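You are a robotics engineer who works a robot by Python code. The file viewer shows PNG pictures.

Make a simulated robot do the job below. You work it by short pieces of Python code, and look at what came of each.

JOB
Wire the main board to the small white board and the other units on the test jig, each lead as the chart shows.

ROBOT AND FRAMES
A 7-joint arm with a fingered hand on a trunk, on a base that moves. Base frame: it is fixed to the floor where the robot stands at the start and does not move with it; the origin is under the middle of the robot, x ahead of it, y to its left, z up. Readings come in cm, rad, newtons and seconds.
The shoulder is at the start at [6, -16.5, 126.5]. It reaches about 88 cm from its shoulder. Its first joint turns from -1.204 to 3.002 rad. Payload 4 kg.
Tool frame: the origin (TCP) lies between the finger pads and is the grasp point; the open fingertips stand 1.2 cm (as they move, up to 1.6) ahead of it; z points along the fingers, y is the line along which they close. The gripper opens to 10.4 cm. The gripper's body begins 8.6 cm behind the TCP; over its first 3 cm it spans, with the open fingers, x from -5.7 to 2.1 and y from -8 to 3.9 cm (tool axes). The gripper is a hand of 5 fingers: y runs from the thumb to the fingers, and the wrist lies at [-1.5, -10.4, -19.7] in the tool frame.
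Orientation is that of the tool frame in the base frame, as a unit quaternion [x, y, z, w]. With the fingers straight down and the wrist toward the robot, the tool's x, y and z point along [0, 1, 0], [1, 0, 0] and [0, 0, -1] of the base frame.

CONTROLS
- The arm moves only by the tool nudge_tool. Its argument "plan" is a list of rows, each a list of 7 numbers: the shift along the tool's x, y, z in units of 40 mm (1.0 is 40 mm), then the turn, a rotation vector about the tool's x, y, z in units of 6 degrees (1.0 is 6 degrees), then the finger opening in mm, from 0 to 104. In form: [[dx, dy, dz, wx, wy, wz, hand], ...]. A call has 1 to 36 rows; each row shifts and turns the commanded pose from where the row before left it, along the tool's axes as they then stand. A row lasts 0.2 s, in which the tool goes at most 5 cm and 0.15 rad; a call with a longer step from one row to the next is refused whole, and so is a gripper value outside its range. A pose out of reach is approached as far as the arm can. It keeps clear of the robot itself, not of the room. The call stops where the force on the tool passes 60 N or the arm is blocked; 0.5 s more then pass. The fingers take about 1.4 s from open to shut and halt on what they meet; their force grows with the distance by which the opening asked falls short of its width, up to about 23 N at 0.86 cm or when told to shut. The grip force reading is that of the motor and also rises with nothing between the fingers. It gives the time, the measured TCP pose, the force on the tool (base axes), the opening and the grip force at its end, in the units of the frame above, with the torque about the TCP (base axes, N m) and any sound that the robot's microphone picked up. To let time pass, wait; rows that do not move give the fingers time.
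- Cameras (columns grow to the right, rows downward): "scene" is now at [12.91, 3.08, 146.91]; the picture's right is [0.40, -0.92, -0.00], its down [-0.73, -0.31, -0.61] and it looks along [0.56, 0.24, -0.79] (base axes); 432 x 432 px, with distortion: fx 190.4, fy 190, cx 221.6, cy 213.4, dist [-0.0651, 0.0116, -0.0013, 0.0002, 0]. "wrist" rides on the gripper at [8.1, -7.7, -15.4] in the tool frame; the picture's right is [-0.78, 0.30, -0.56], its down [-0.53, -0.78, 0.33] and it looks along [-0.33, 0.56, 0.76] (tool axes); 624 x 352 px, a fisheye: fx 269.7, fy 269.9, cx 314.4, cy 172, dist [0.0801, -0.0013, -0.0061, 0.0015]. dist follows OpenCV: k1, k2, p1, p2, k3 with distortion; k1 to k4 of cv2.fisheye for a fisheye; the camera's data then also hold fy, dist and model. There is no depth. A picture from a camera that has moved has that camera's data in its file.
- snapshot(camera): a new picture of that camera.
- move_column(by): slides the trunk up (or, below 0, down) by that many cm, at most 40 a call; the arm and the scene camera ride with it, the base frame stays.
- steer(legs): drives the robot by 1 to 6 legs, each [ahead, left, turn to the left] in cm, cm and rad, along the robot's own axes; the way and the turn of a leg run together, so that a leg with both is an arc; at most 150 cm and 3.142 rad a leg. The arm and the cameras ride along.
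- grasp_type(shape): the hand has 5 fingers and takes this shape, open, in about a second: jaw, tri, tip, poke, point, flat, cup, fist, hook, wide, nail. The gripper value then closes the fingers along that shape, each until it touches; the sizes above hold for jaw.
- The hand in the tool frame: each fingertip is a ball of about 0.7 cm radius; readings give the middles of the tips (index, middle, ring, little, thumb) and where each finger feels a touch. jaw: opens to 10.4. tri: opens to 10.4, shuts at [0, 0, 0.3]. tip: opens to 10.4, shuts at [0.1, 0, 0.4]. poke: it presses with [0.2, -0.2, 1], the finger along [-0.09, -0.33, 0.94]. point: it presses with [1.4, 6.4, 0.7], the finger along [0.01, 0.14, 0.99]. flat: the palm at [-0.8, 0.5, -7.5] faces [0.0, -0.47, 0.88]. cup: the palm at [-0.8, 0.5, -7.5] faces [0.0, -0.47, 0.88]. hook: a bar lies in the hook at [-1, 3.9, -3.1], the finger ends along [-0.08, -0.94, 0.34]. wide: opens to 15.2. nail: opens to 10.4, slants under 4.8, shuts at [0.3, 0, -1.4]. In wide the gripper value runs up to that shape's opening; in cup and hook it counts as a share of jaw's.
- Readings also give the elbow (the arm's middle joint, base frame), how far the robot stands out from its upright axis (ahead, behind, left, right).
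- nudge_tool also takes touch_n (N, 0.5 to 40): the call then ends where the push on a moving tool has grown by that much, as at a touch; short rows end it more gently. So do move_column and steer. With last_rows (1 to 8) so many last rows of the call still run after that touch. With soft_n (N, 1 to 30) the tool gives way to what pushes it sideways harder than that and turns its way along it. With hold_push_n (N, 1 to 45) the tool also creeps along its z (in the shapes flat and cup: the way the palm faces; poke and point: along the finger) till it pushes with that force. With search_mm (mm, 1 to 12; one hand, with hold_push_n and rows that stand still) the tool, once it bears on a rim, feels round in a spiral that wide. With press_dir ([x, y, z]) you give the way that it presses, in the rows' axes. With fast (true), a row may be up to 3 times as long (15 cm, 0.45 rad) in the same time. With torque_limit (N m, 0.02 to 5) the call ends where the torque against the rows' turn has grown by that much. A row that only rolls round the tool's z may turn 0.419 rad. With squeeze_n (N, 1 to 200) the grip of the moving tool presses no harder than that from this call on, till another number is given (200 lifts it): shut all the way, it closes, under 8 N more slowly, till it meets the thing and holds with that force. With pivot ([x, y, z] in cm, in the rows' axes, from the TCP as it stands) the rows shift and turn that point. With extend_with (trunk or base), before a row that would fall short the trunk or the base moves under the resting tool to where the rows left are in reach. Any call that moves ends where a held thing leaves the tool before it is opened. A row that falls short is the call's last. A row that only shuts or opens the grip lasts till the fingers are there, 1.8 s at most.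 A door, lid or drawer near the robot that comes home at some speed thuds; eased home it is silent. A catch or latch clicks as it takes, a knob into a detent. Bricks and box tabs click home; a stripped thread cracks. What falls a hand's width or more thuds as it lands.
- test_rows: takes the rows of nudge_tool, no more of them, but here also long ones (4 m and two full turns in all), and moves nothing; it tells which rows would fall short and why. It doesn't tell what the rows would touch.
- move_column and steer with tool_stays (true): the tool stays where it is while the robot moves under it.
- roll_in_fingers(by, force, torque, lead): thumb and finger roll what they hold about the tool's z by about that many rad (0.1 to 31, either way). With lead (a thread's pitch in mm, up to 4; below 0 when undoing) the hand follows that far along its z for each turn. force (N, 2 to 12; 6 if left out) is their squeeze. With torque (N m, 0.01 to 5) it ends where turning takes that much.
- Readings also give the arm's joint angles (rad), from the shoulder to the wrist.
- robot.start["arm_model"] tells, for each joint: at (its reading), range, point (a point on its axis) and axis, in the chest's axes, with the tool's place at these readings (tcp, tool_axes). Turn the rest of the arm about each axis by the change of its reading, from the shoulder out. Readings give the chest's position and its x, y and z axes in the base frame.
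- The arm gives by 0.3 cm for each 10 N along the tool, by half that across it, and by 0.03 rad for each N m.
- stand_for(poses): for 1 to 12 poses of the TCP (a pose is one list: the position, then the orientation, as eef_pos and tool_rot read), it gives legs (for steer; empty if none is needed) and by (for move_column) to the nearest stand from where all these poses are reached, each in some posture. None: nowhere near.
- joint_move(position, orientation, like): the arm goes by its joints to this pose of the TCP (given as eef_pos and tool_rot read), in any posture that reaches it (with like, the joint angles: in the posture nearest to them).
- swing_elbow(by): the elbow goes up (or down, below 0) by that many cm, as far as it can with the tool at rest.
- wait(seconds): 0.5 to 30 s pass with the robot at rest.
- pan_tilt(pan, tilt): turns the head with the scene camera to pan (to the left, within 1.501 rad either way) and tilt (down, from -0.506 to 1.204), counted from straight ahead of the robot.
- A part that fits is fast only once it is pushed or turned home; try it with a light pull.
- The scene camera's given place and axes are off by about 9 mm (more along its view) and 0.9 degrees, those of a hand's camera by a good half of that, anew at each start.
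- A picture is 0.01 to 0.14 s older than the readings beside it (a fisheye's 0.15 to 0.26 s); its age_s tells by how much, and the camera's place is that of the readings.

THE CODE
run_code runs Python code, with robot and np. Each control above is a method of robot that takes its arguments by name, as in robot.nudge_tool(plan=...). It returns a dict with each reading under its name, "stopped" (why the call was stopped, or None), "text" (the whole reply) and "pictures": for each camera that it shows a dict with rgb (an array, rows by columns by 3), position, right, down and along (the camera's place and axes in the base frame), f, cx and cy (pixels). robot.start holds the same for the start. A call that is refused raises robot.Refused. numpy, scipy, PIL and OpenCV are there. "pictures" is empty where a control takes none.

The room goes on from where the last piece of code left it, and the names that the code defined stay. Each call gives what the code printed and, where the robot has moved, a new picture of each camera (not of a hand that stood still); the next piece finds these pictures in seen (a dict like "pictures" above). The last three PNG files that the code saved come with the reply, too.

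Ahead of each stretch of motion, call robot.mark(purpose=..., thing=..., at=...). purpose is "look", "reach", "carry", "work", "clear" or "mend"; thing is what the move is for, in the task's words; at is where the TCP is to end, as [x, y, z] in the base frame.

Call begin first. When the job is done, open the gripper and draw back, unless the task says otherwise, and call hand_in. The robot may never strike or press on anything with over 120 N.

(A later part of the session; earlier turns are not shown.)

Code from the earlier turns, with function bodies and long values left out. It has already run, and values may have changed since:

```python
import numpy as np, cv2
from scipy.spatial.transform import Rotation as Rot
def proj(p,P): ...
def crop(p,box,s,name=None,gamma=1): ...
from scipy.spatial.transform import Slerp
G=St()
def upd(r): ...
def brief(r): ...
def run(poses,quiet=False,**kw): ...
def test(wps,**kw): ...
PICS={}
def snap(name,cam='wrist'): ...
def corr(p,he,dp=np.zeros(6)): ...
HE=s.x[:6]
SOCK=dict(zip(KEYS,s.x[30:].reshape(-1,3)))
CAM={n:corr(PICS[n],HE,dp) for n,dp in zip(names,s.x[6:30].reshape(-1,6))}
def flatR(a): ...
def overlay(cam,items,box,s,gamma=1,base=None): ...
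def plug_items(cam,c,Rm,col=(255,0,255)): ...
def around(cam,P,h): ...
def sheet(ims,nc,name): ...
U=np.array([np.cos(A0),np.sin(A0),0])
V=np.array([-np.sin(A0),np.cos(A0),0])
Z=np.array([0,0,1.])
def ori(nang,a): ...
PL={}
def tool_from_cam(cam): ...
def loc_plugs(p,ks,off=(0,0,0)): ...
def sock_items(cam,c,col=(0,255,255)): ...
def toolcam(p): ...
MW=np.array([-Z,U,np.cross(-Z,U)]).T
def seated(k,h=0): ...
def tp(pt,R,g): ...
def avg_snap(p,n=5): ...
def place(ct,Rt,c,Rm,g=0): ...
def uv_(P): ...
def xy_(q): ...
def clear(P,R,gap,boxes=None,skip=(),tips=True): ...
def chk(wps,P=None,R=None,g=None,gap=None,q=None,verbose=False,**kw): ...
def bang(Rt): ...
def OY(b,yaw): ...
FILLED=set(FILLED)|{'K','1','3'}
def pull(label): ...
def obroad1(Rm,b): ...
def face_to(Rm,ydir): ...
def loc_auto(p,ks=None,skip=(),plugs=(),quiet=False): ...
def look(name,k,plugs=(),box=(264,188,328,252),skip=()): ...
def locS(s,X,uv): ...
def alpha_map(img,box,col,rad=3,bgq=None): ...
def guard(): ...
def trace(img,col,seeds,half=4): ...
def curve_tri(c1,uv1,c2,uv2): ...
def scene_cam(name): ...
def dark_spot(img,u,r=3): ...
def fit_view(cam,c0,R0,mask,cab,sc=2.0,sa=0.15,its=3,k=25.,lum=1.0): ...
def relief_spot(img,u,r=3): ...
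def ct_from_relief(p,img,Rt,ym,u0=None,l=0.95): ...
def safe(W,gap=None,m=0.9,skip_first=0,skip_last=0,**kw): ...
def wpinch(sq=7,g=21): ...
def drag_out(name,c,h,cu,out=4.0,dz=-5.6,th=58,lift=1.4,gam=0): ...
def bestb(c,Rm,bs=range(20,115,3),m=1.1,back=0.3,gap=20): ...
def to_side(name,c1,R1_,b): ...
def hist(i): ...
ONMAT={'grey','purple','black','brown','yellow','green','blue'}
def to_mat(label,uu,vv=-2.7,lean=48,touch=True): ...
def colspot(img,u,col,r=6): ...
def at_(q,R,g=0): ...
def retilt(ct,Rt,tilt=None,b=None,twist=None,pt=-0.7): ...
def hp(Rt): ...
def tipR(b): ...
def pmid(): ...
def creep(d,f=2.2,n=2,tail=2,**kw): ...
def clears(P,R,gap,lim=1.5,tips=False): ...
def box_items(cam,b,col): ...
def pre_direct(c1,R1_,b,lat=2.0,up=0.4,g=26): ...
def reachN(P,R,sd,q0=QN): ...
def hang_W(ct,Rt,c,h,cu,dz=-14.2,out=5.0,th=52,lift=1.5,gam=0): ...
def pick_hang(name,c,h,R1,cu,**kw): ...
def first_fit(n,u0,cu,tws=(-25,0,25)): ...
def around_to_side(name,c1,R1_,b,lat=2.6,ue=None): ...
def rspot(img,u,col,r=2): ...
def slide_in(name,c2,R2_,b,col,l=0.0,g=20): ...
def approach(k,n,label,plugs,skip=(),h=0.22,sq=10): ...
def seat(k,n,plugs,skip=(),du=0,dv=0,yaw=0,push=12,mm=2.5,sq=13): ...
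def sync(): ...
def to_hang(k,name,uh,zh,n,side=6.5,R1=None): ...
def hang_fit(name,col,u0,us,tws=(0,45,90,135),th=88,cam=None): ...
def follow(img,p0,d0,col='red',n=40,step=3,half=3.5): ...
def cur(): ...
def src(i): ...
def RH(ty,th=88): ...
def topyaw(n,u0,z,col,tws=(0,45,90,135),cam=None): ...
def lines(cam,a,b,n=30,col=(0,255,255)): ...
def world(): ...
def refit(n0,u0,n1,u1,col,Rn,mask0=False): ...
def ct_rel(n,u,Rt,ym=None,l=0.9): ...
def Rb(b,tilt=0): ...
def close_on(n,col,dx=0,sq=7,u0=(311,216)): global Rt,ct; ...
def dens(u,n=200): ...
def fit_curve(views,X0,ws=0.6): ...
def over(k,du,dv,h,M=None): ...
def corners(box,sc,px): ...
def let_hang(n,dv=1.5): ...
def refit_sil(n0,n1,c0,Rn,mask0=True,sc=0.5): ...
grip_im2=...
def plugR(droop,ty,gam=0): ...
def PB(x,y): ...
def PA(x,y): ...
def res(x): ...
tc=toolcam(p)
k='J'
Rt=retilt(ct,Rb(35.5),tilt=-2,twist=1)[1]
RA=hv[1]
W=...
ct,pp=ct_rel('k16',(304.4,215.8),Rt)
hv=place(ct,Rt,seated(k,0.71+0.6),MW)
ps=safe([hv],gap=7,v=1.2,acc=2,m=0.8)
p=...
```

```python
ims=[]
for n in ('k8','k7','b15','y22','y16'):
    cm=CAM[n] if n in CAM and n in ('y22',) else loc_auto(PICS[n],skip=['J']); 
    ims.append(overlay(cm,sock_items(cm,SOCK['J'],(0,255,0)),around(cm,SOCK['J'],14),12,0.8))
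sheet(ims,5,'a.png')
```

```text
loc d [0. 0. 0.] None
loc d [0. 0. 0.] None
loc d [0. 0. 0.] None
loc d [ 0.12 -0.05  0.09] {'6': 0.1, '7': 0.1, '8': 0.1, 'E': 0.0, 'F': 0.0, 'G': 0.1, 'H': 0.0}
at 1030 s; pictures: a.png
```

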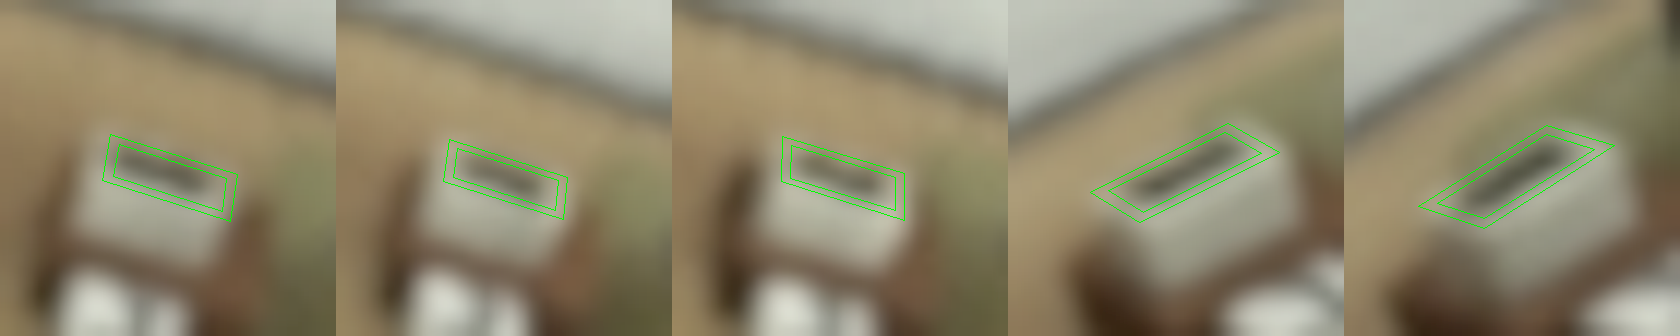

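```python
G.P,G.R=tool_from_cam(CAM['k17']); p=approach(k,'k18',"black lead, plug into socket J",[],h=0.2)
```

```text
t 1031.1 | eef_pos [103.01, 24.49, 82.87] | tool_rot [-0.022, 0.951, 0.011, -0.307] | wrist_force [-0.4, -0.2, 0.1] | wrist_torque [-0.01, -0.01, 0.0] | finger_gap 0.57 | grip_force 10.0 | joint angles [0.799, 0.895, -1.07, 0.576, -0.672, 0.913, 2.327] | elbow [102.71, -11.83, 112.28]
   >> None ['touch: [[0.01, 0.35, 0.4], -, -, -, [0.08, -0.51, 0.27]]', "joints allow a turn about the tool's z of: [0.349, -0.175]"]
   err [-0.15 -0.11 -0.21] [-0.03  0.25  0.33]
[[0.12, 0.75, 0.44], [-0.81, -0.26, -5.84], [-2.43, -0.56, -6.47], [-3.72, -0.48, -7.11], [0.17, -1.09, 0.3]]
loc d [0.1  0.13 0.09] {'8': 0.1, '10': 0.1}
nose [-0.11  0.02  0.14] pinch over socket [-0.01  0.08  1.61]
at 1031 s; pictures: scene, wrist, a.png
```

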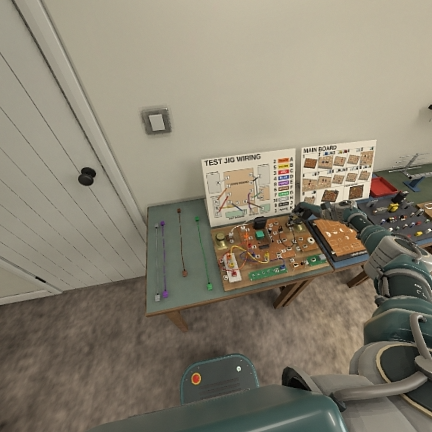

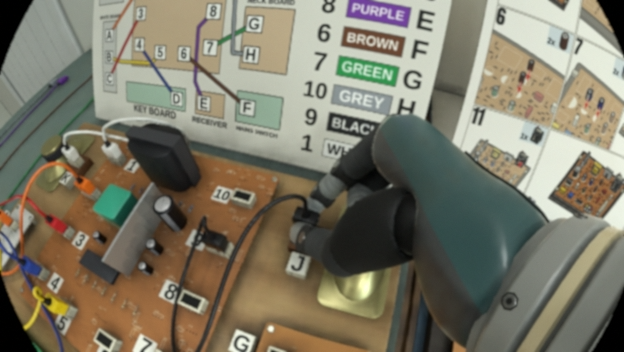

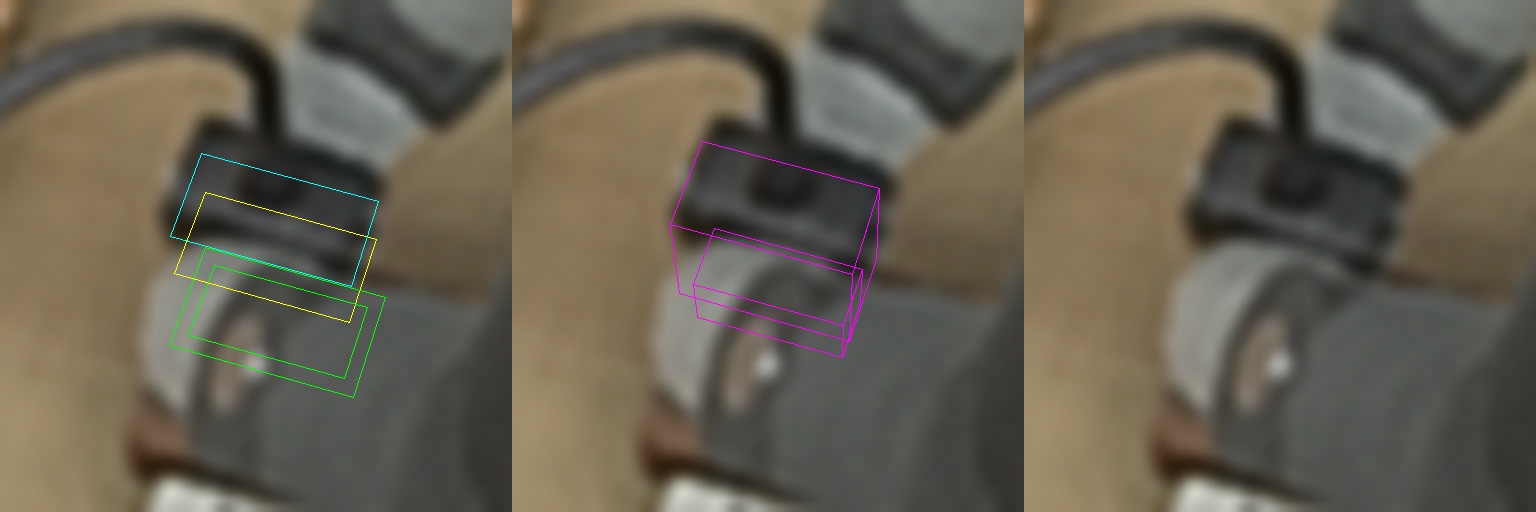

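```python
ok=seat(k,'k19',[],du=0.05,dv=-0.04,yaw=1.5); print(ok)
```

```text
down [103.03, 24.45, 82.35] [-1.5, -0.6, 1.4] True
t 1040.9 | eef_pos [102.92, 24.54, 81.77] | tool_rot [-0.031, 0.951, 0.009, -0.307] | wrist_force [-1.0, -2.5, 4.3] | wrist_torque [0.0, 0.0, -0.02] | finger_gap 0.33 | grip_force 12.9 | joint angles [0.831, 0.813, -1.059, 0.405, -0.67, 0.995, 2.243] | elbow [100.81, -9.78, 111.39]
   >> stopped in row 6: it sank and bears again, or is held from two sides; the commanded pose is now the measured one ['mean force: [-0.09, -0.77, 5.86]', 'touch: [[0.13, 0.24, 0.45], -, -, -, [0.03, -0.63, 0.26]]', "joints allow a turn about the tool's z of: [0.349, 0.0]", 'the tool went since the first touch: [-0.04, 0.01, -0.57]', 'heard: snap', 'stopped in row 6: it sank and bears again, or is held from two sides; the commanded pose is now the measured one']
[[0.09, 0.65, 0.44], [-0.81, -0.26, -5.84], [-2.43, -0.56, -6.47], [-3.72, -0.48, -7.11], [-0.02, -1.17, 0.29]]
loc d [ 0.1   0.15 -0.07] {'6': 0.1, '8': 0.0, '10': 0.1}
nose [-0.05  0.03 -1.12] pinch over socket [ 0.01 -0.03  0.35]
True
at 1041 s; pictures: scene, wrist, a.png
```

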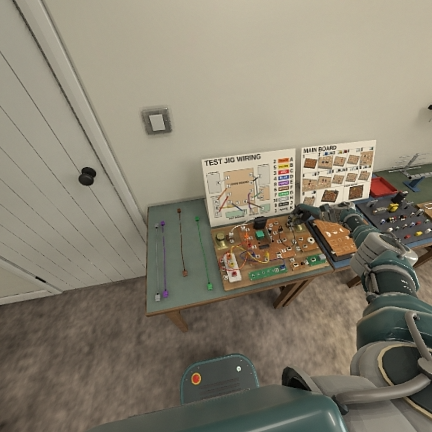

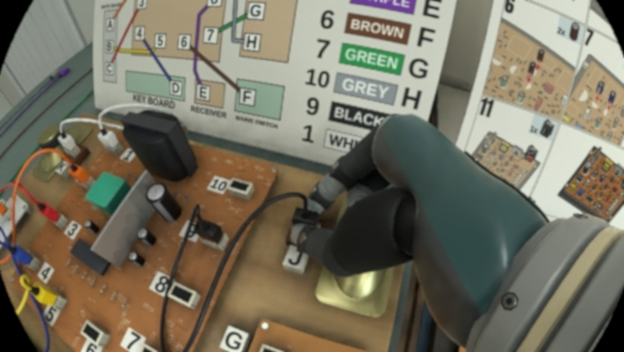

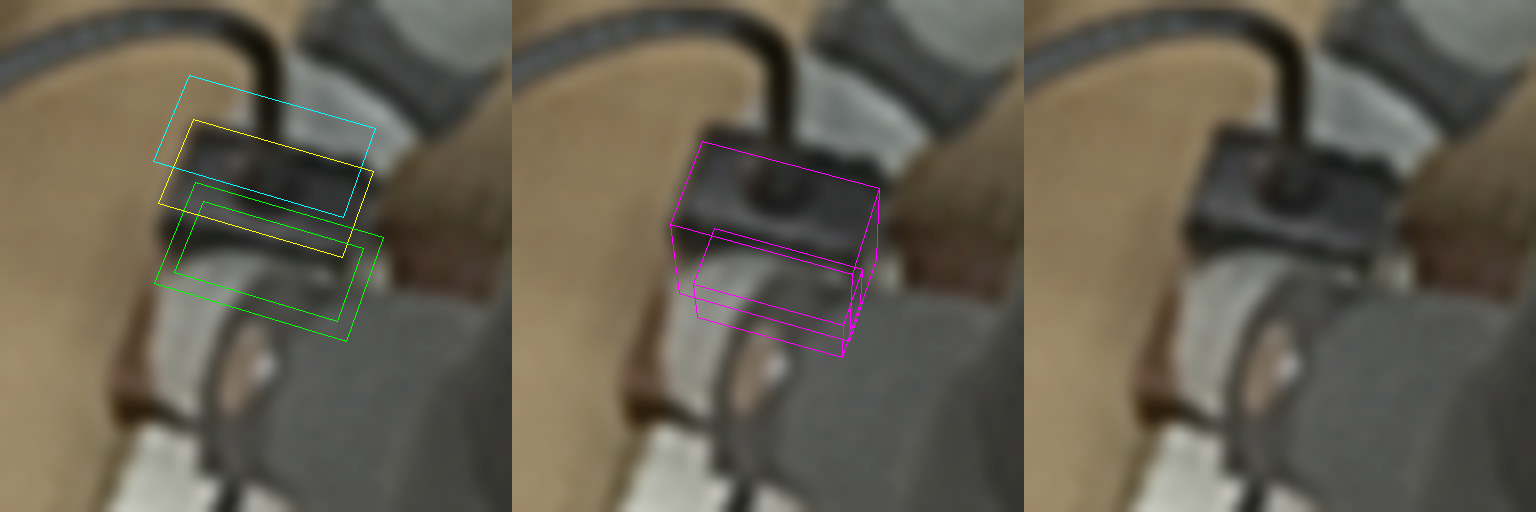

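```python
FILLED.add(k); sync(); r=pull('black lead, plug in socket J')
held=r['wrist_force'][2]<-2; sync()
W=[(G.P+2.0*Z+0.5*U,G.R,14),(G.P+5*Z+1*U-0.5*V,G.R,14)]
G.g=14; ps=safe(W,m=0.3,skip_first=2,v=2.0); G.g=0
if ps and held:
    robot.mark(purpose="clear",thing="black lead, plug in socket J",at=(W[-1][0]+13*Z).tolist())
    r=run([(G.P,G.R,14)],quiet=True); r=run(ps,touch_n=5); r=upd(robot.move_column(by=13)); brief(r); sync()
    p=snap('tmp'); p=snap('g0'); s=snap('sg0','scene'); sheet([crop(p,(160,150,400,352),4,gamma=0.7),crop(s,(230,215,320,300),9,gamma=0.7)],2,'a.png')
    name='green'; c,h=PL[name]; R1=ori(h,18); hov=tp(c+np.array([0,0.6,2.2]),R1,23); sl=Slerp([0,1],Rot.concatenate([G.R,R1]))
    W=[(xy_([88,5,101]),sl(0.3),20),(xy_([70,0,98]),sl(0.75),22),(xy_([63,1,89]),sl(0.97),23),hov]; print(test(W)); chk(W); print(uv_(c),np.degrees(h))
```

```text
t 1042.2 | eef_pos [102.8, 24.67, 81.91] | tool_rot [-0.03, 0.951, 0.008, -0.307] | wrist_force [-2.1, -0.4, -5.2] | wrist_torque [-0.01, 0.0, 0.0] | finger_gap 0.31 | grip_force 13.2 | joint angles [0.813, 0.845, -1.061, 0.475, -0.672, 0.963, 2.269] | elbow [101.63, -10.98, 111.49]
   >> None ['touch: [[0.08, 0.28, 0.42], -, -, -, [0.02, -0.55, 0.28]]', "joints allow a turn about the tool's z of: [0.349, 0.0]"]
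rows 5 clear [-0.24, -0.15, 1.19, 2.43, 2.84] every row is in reach OK
t 1047.8 | eef_pos [103.9, 24.16, 87.24] | tool_rot [-0.03, 0.951, 0.01, -0.307] | wrist_force [0.3, 0.1, 0.0] | wrist_torque [-0.01, -0.03, -0.05] | finger_gap 1.43 | grip_force 0.0 | joint angles [0.829, 1.005, -1.089, 0.726, -0.698, 0.913, 2.416] | elbow [105.16, -13.5, 114.55]
   >> None ["joints allow a turn about the tool's z of: [0.349, -0.175]"]
   err [ 0.08 -0.06  0.33] [ 0.22  0.01 -0.07]
t 1050.1 | eef_pos [103.98, 24.19, 100.23] | tool_rot [-0.03, 0.951, 0.01, -0.308] | wrist_force [0.7, 0.2, 0.2] | wrist_torque [0.0, 0.03, 0.02] | finger_gap 1.43 | grip_force 0.0 | joint angles [0.838, 1.012, -1.108, 0.735, -0.684, 0.909, 2.417] | elbow [105.43, -13.77, 127.54]
every row is in reach
fingertips at the last pose, as now bent (base frame): [[62.0, 4.1, 80.6], [63.7, 6.7, 85.1], [63.9, 8.5, 85.5], [63.9, 9.9, 85.7], [65.0, 4.4, 80.7]]
rows 20 clear [9, 9, 9, 9, 9, 9, 9, 9, 9, 9, 9, 9, 9, 9, 9, 8.52, 7.26, 4.28, 1.87, 1.14] min (1.14, 'Pgreen', [0.0, -2.0, 0.4]) arm (11.1, 'SA') ik 0.0 margin 0.59 q [ 0.73  0.46 -1.45  1.1  -1.32  0.96  1.9 ]
[63.64  0.64 78.53] -85.89976400489985
at 1050 s; pictures: scene, wrist, a.png
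```

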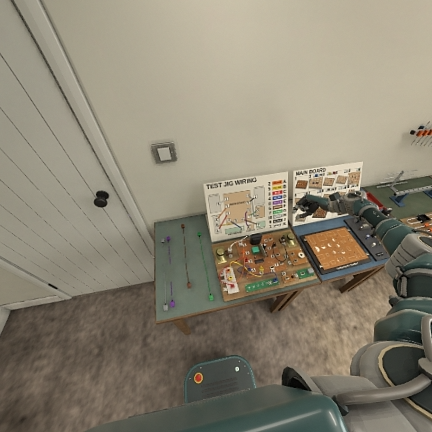

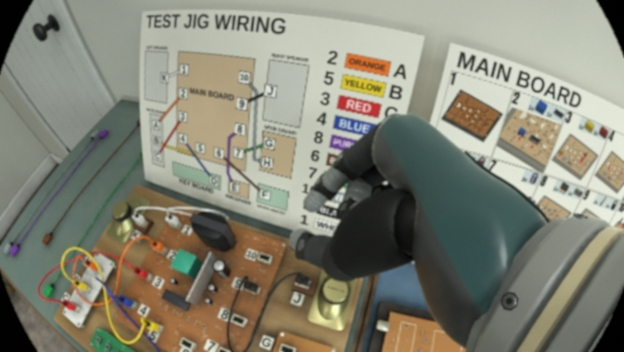

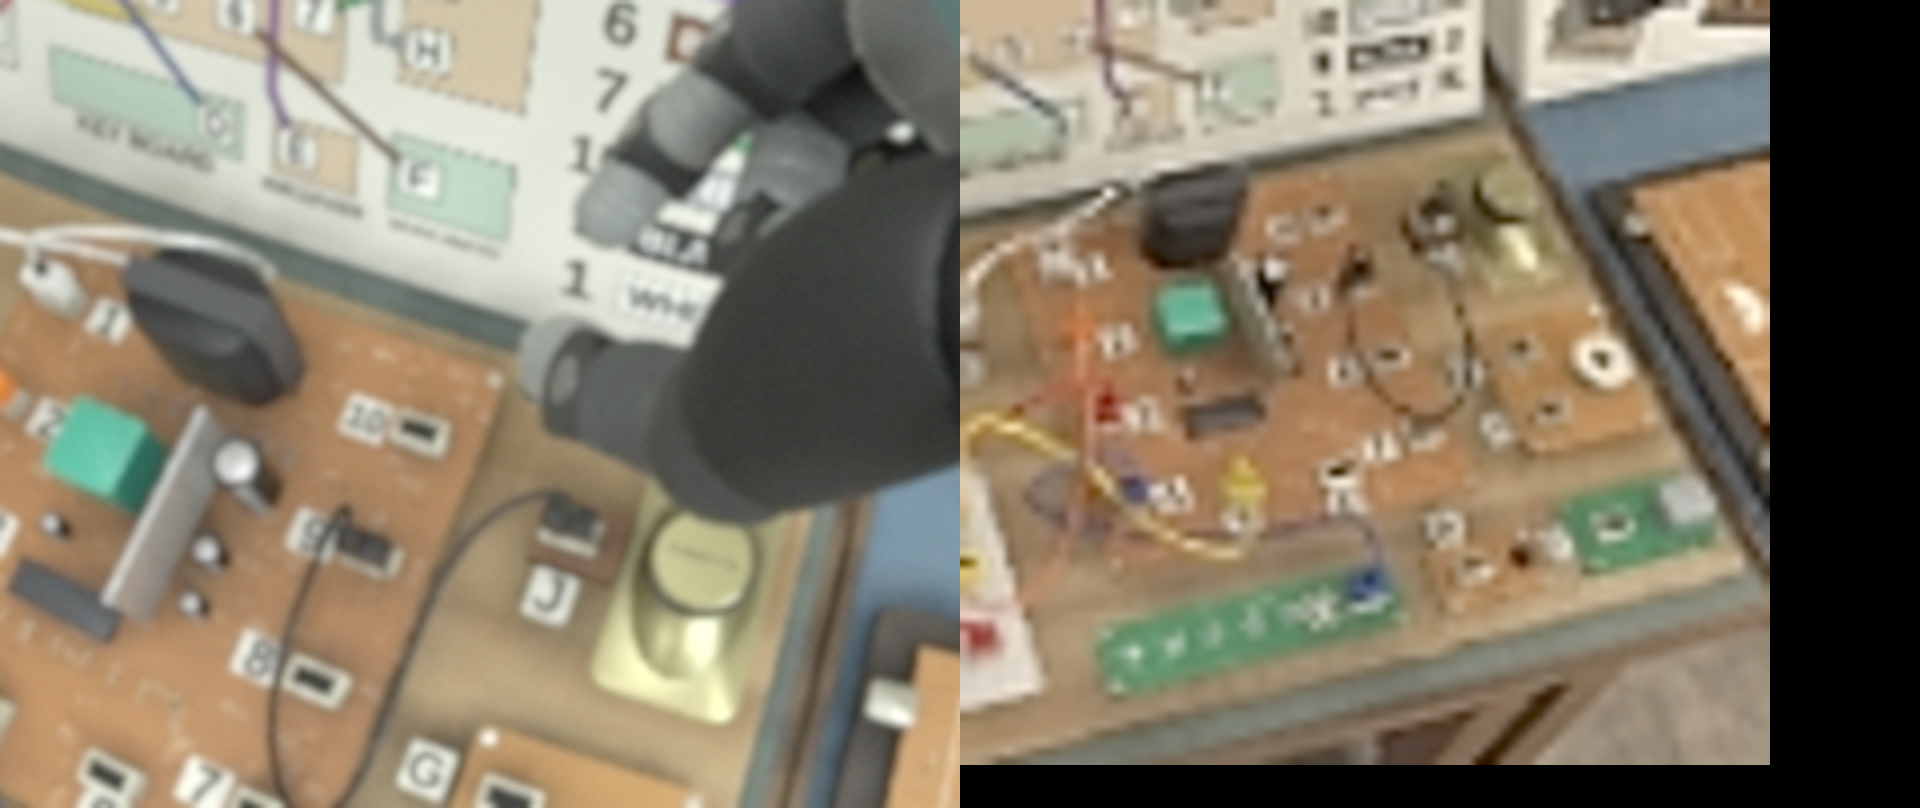

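```python
ps=safe(W,m=0.9)
if ps:
    robot.mark(purpose="reach",thing="green lead, near plug",at=tp(c+0.45*Z,R1,0)[0].tolist())
    r=run(ps,touch_n=8)
    p=snap('tmp'); p=snap('g1'); cam,ob=loc_plugs(p,['green','brown','purple']); CAM['g1']=cam
    print('tool by cam',tool_from_cam(cam)[0]-G.P,{k_:(proj(cam,PL[k_][0])[0]-ob[k_]).round(1) for k_ in ob})
    overlay(cam,sum([plug_items(cam,PL[k_][0],flatR(PL[k_][1])) for k_ in ob],[]),(200,60,420,290),4).save('a.png')
```

```text
rows 20 clear [9, 9, 9, 9, 9, 9, 9, 9, 9, 9, 9, 9, 9, 9, 9, 8.52, 7.26, 4.28, 1.87, 1.14] every row is in reach OK
t 1075.0 | eef_pos [63.27, 4.44, 81.0] | tool_rot [0.721, -0.675, 0.116, 0.107] | wrist_force [-0.2, -0.7, 0.5] | wrist_torque [0.0, 0.0, -0.01] | finger_gap 2.18 | grip_force 0.1 | joint angles [0.728, 0.463, -1.44, 1.108, -1.337, 0.967, 1.913] | elbow [90.73, -7.74, 116.91]
   >> None ["joints allow a turn about the tool's z of: [0.698, -0.873]"]
   err [-0.19  0.07 -0.1 ] [-0.15 -0.14 -0.3 ]
loc n 3 d [0.09 0.01 0.07] [ 0.04 -0.02 -0.05]
tool by cam [ 0.24 -0.23  0.  ] {'green': array([-0.2, -0. ]), 'brown': array([ 0.3, -2.4]), 'purple': array([0. , 0.2])}
at 1075 s; pictures: scene, wrist, a.png
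```

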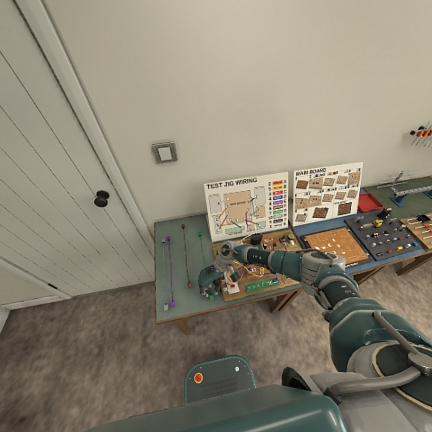

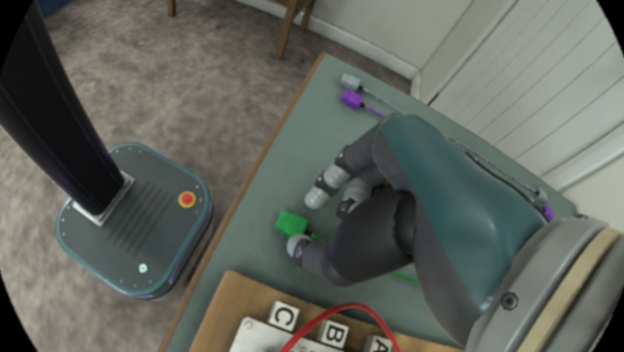

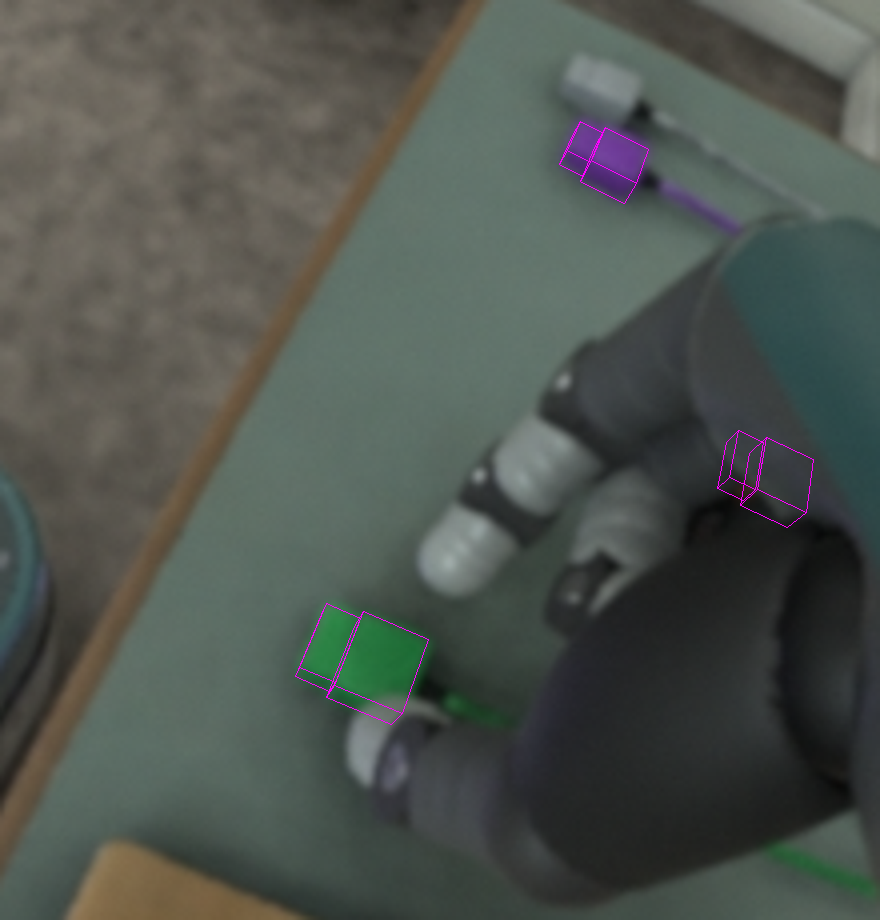

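```python
cam,ob=loc_plugs(p,['green','purple','grey']); G.P,G.R=tool_from_cam(cam); ONMAT.discard('green'); cu=63.8
w0=tp(c+0.35*Z,R1,14); ct=R1.inv().apply(c-w0[0]); Rt=R1.inv().as_matrix()@flatR(h); W=hang_W(ct,Rt,c,h,cu); t=test([w0]+W); print(t.split('\n')[0]); chk([w0]+W,gap=16,v=3)
r=None
if t.startswith('every'): r=pick_hang(name,c,h,R1,cu)
if r:
    s=snap('sg2','scene'); crop(s,(140,215,250,355),5,'b.png',gamma=0.7)
    if G.gap>0.8: p=let_hang('g3')
```

```text
loc n 3 d [ 0.07  0.01 -0.01] [ 0.   -0.   -0.15]
every row is in reach
rows 13 clear [0.89, 1.0, 1.16, 0.93, 1.55, 2.89, 3.62, 3.6, 3.42, 3.66, 3.71, 4.46, 4.79] min (0.89, 'slab', [0.0, -1.6, 0.4]) arm (10.3, 'SA') ik 0.0 margin 0.11 q [ 0.05  0.42 -1.22  1.02 -2.75 -0.18  2.24]
touch [63.3, 4.09, 79.32] [0.4, -0.3, -0.4] [None, None, None, None, None]
pinch 1.25 6.5 [[0.1, 0.76, 0.4], None, None, None, [-0.05, -1.02, 0.53]]
rows 13 clear [0.36, 1.03, 1.23, 0.97, 1.94, 3.23, 3.58, 3.43, 3.4, 3.54, 3.62, 4.32, 4.61] every row is in reach OK
t 1082.7 | eef_pos [63.96, -6.66, 64.86] | tool_rot [0.693, -0.66, -0.209, -0.203] | wrist_force [0.2, -0.8, 0.3] | wrist_torque [0.0, 0.01, 0.01] | finger_gap 1.26 | grip_force 7.1 | joint angles [0.082, 0.431, -1.272, 1.03, -2.55, -0.182, 2.084] | elbow [89.95, -25.76, 108.45]
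   >> None ['touch: [[0.07, 0.79, 0.34], -, -, -, [0.04, -0.85, 0.38]]', "joints allow a turn about the tool's z of: [1.745, -2.793]"]
   err [-0.06 -0.08 -0.19] [ 0.02  0.09 -0.07]
(3.46, 'slab', [-4.2, 2.0, -8.0])
t 1084.8 | eef_pos [63.87, -5.13, 64.69] | tool_rot [0.693, -0.659, -0.209, -0.202] | wrist_force [1.1, 0.5, 0.9] | wrist_torque [-0.02, 0.02, -0.01] | finger_gap 3.06 | grip_force 0.0 | joint angles [0.148, 0.421, -1.358, 0.986, -2.452, -0.208, 2.063] | elbow [89.84, -23.56, 108.98]
   >> None ["joints allow a turn about the tool's z of: [1.571, -2.793]"]
   err [-0.02  0.03  0.13] [-0.06  0.05  0.1 ]
scene shift [-0.2 -0.6]
at 1085 s; pictures: scene, wrist, b.png, a.png
```

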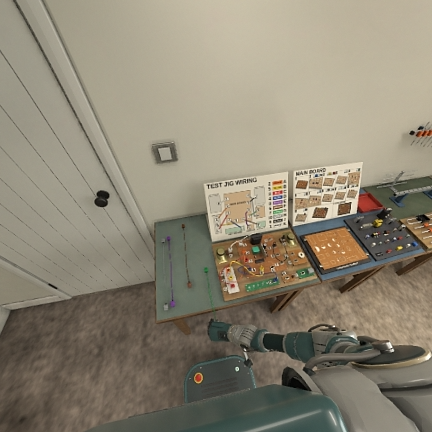

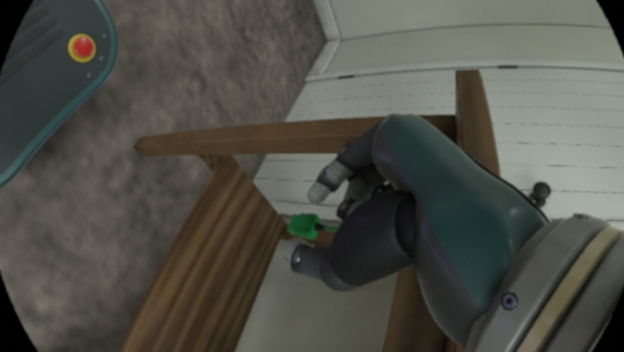

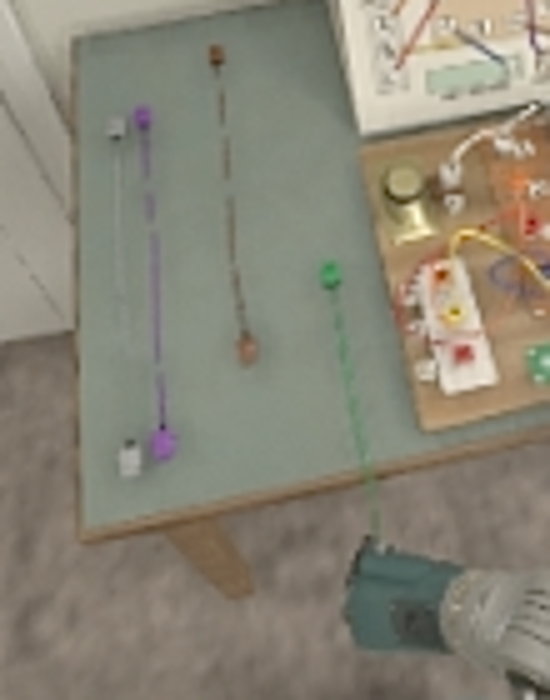

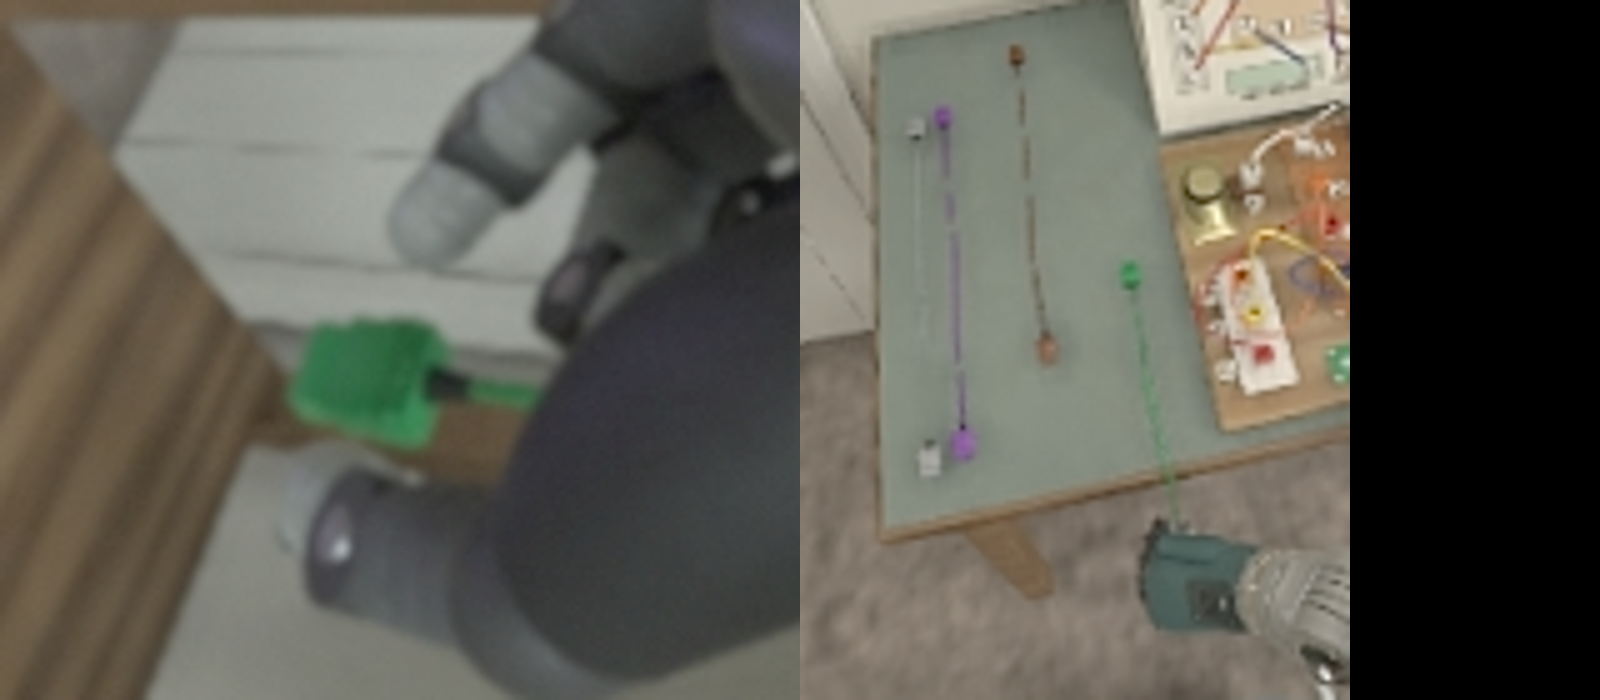

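```python
c1,R1_=first_fit('g3',(304,226.5),63.6)
sync(); Rn=face_to(RH(0,89),V); q=uv_(c1); r=around_to_side('green',xy_([q[0]-0.1,min(q[1],-6.9),q[2]]),Rn,24)
if r:
    p=snap('tmp'); p=snap('g4'); crop(p,(230,150,390,290),6,'b.png',gamma=0.7)
```

```text
-25 [63.67 -6.91 63.84] droop 88 gam -121 t-yaw -3 t_z -0.02 7.55
0 [63.69 -6.96 63.87] droop 87 gam -129 t-yaw -2 t_z -0.03 7.5
25 [63.69 -6.96 63.87] droop 87 gam -126 t-yaw -2 t_z -0.03 7.63
6 [3.8, 4.39, 4.73, 4.79, 4.84, 4.99, 5.05, 4.67, 3.81, 2.84, 2.26, 1.89, 1.13, 1.01, 0.96] [-0.08, 0.77, 1.1, 1.69, 2.45, 3.19, 3.67, 3.5, 2.55, 1.72, 1.82, 1.89, 2.08, 1.99, 1.7] every row is in reach
rows 15 clear [3.8, 4.39, 4.73, 4.79, 4.84, 4.99, 5.05, 4.67, 3.81, 2.84, 2.26, 1.89, 1.13, 1.01, 0.96] min (0.96, 'slab', [0.7, 1.2, -8.5]) arm (8.2, 'slab') ik 0.0 margin 0.23 q [-0.08  0.32 -0.74  0.99 -1.65 -0.03  2.6 ]
at 1085 s; pictures: scene, wrist, a.png
```

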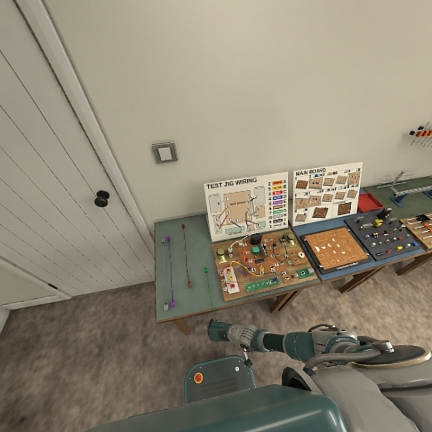

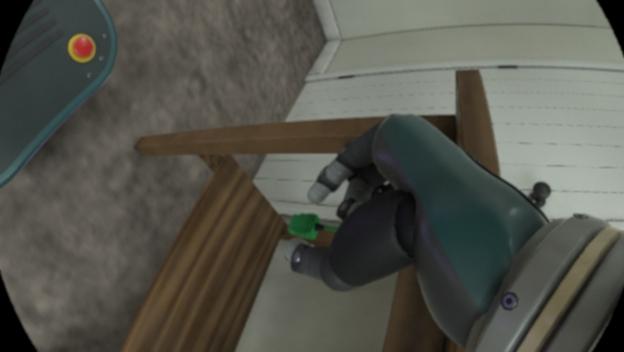

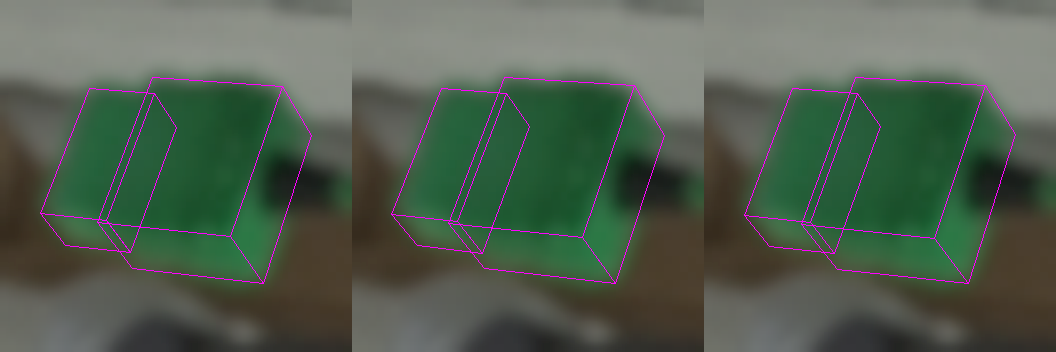

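```python
Rn=face_to(RH(-3,89),V); r=around_to_side('green',xy_([63.6,-7.1,63.55]),Rn,25)
if r:
    p=snap('tmp'); p=snap('g4'); crop(p,(230,150,390,290),6,'b.png',gamma=0.7)
    ub=proj(corr(p,HE),c1+0.9*Z)[0]; print(ub); c2,R2_,c3,R3=refit('g3',(318.5,227),'g4',ub,'green',Rn,mask0=True)
```

```text
3.5 [3.78, 4.28, 4.33, 4.06, 3.72, 3.49, 3.37, 3.14, 2.83, 2.47, 2.31, 2.4, 2.0, 1.6, 1.53, 1.52] [-0.18, 0.6, 0.56, 0.84, 1.12, 1.63, 1.74, 1.79, 1.39, 1.2, 1.58, 1.83, 2.06, 2.16, 1.99, 1.7] every row is in reach
rows 16 clear [3.78, 4.28, 4.33, 4.06, 3.72, 3.49, 3.37, 3.14, 2.83, 2.47, 2.31, 2.4, 2.0, 1.6, 1.53, 1.52] min (1.52, 'slab', [0.7, 1.2, -8.5]) arm (8.8, 'slab') ik 0.0 margin 0.16 q [-0.04  0.35 -0.89  0.97 -1.63 -0.14  2.75]
t 1089.1 | eef_pos [66.72, -4.02, 64.28] | tool_rot [0.005, 0.976, -0.007, -0.218] | wrist_force [0.9, 1.0, -0.8] | wrist_torque [0.0, -0.01, -0.03] | finger_gap 2.7 | grip_force 0.1 | joint angles [-0.01, 0.377, -0.974, 0.969, -1.593, -0.18, 2.777] | elbow [88.44, -28.14, 107.86]
   >> None ["joints allow a turn about the tool's z of: [0.0, 0.0]"]
   err [ 0.07  0.02 -0.02] [ 0.09  0.18 -0.08]
[272.   200.12]
[318.8  226.31] [269.78 198.38] [63.52 -6.86 63.81] [array([ 0. , -0.4]), array([ 0.4, -0.1])]
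[63.52 -6.65 63.68] droop 86 gam -134 t-yaw 1 t_z -0.04 6.119078552542307
single [63.43 -6.68 63.68] droop 87 gam -162 t-yaw 3 t_z -0.06 4.036161139562741
at 1089 s; pictures: scene, wrist, b.png, a.png
```

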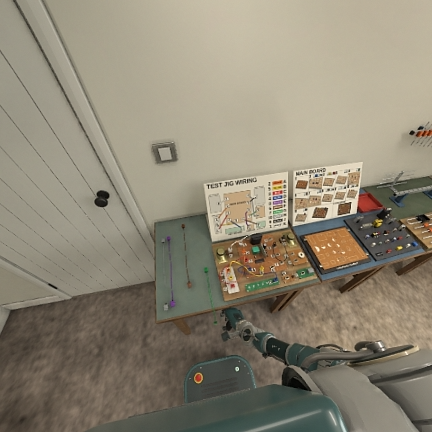

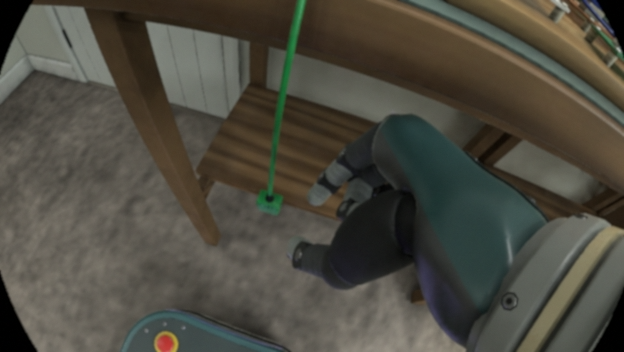

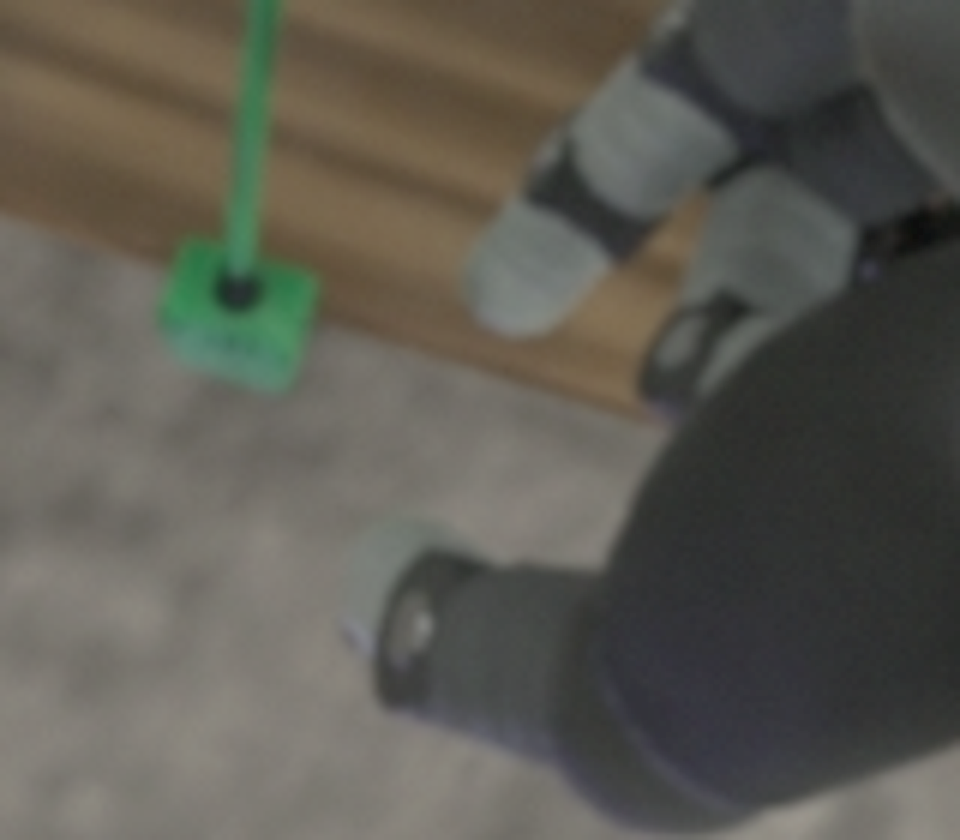

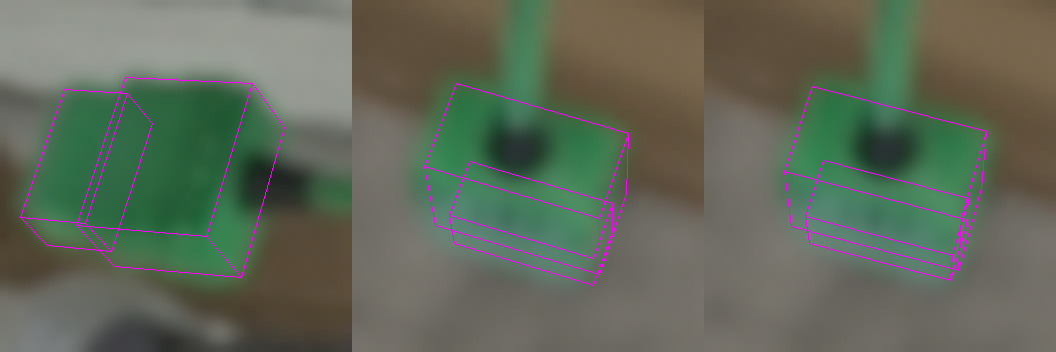

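```python
c2=xy_([63.5,-6.8,63.74]); R2_=face_to(RH(-2,89),V); print(clear(*tp(c2,obroad1(R2_,22),20)))
out=slide_in('g5',c2,R2_,22,'green',l=-0.05)
if out:
    ct,Rt=out; u=rspot(avg_snap(PICS['g5'],3),(308,216),'green',4); print(u,ct_rel('g5',u,Rt))
```

```text
(1.31, 'slab', [0.7, 1.2, -8.5])
rows 5 clear [1.5, 1.38, 1.29, 1.27, 1.27] every row is in reach OK
t 1090.9 | eef_pos [64.03, -3.84, 64.07] | tool_rot [-0.003, 0.982, -0.011, -0.19] | wrist_force [-0.5, -0.1, 0.5] | wrist_torque [-0.03, 0.01, 0.04] | finger_gap 2.28 | grip_force 0.0 | joint angles [-0.019, 0.307, -0.93, 0.976, -1.154, -0.199, 2.231] | elbow [86.21, -28.66, 107.28]
   >> None ["joints allow a turn about the tool's z of: [2.618, 0.0]"]
   err [ 0.11 -0.11 -0.08] [-0.17 -0.1  -0.11]
ct [ 0.17 -0.09  0.51] pin in plug [-0.05  0.18 -0.02]
[306.13 216.18] (array([ 0.15, -0.08,  0.53]), array([-0.09,  0.2 ,  0.  ]))
at 1091 s; pictures: scene, wrist, a.png
```

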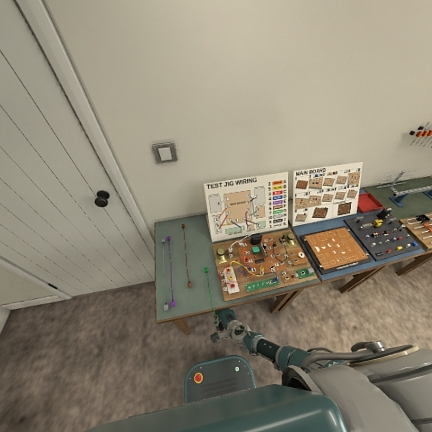

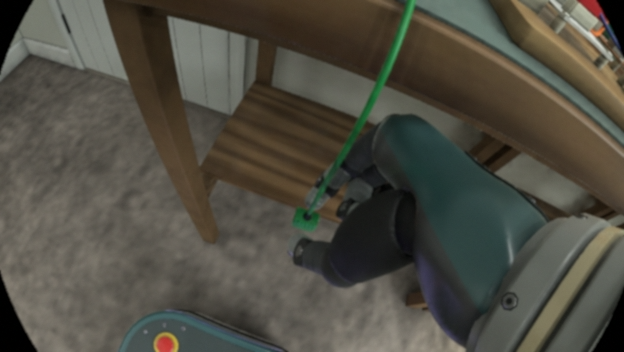

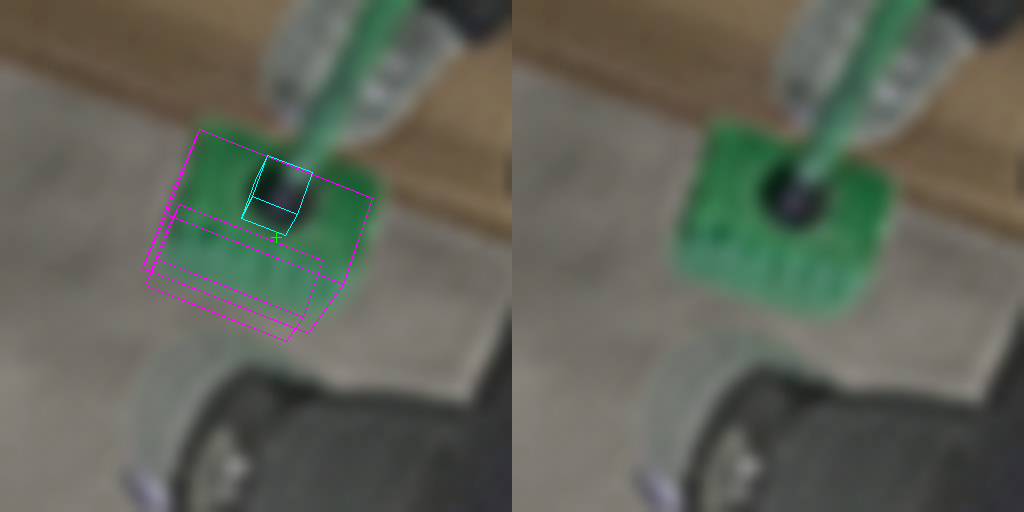

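```python
def close_on(n,col,dx=0,dz=0,sq=7,u0=(308,217)):
    global ct,Rt
    plan=([[dx/4,0,dz/4,0,0,0,G.g]] if (dx or dz) else [])+[[0,0,0,0,0,0,0]]
    r=upd(robot.nudge_tool(plan=plan,squeeze_n=sq)); G.g=0; brief(r); print(r['fingertips'])
    p=snap('tmp'); p=snap(n); img=avg_snap(p,3); u=rspot(img,u0,col,4); ct,pp=ct_rel(n,u,Rt)
    print(u,'ct',ct,'pin in plug',pp,hp(tipR(bang(Rt)))); grip_im2(p,ct,Rt,0.7)
Rt=Rb(22); close_on('g6','green',dx=0.1,dz=0.05)
```

```text
t 1092.4 | eef_pos [63.72, -3.63, 64.17] | tool_rot [-0.003, 0.982, -0.011, -0.19] | wrist_force [0.2, -0.1, 0.2] | wrist_torque [-0.03, -0.01, 0.0] | finger_gap 0.71 | grip_force 7.4 | joint angles [-0.017, 0.3, -0.925, 0.969, -1.162, -0.195, 2.234] | elbow [86.09, -28.14, 107.18]
   >> None ['touch: [[0.13, 0.47, 0.36], -, -, -, [0.09, -0.44, 0.26]]', "joints allow a turn about the tool's z of: [2.618, 0.0]"]
[[0.11, 1.01, 0.4], [-0.89, -0.42, -4.92], [-2.59, -0.71, -5.57], [-3.63, -0.87, -6.29], [-0.02, -0.96, 0.35]]
[307.41 216.51] ct [-0.03  0.03  0.69] pin in plug [-0.32  0.05  0.  ] b 22.0 tilt -1.3 twist 4.2
at 1092 s; pictures: scene, wrist, a.png
```

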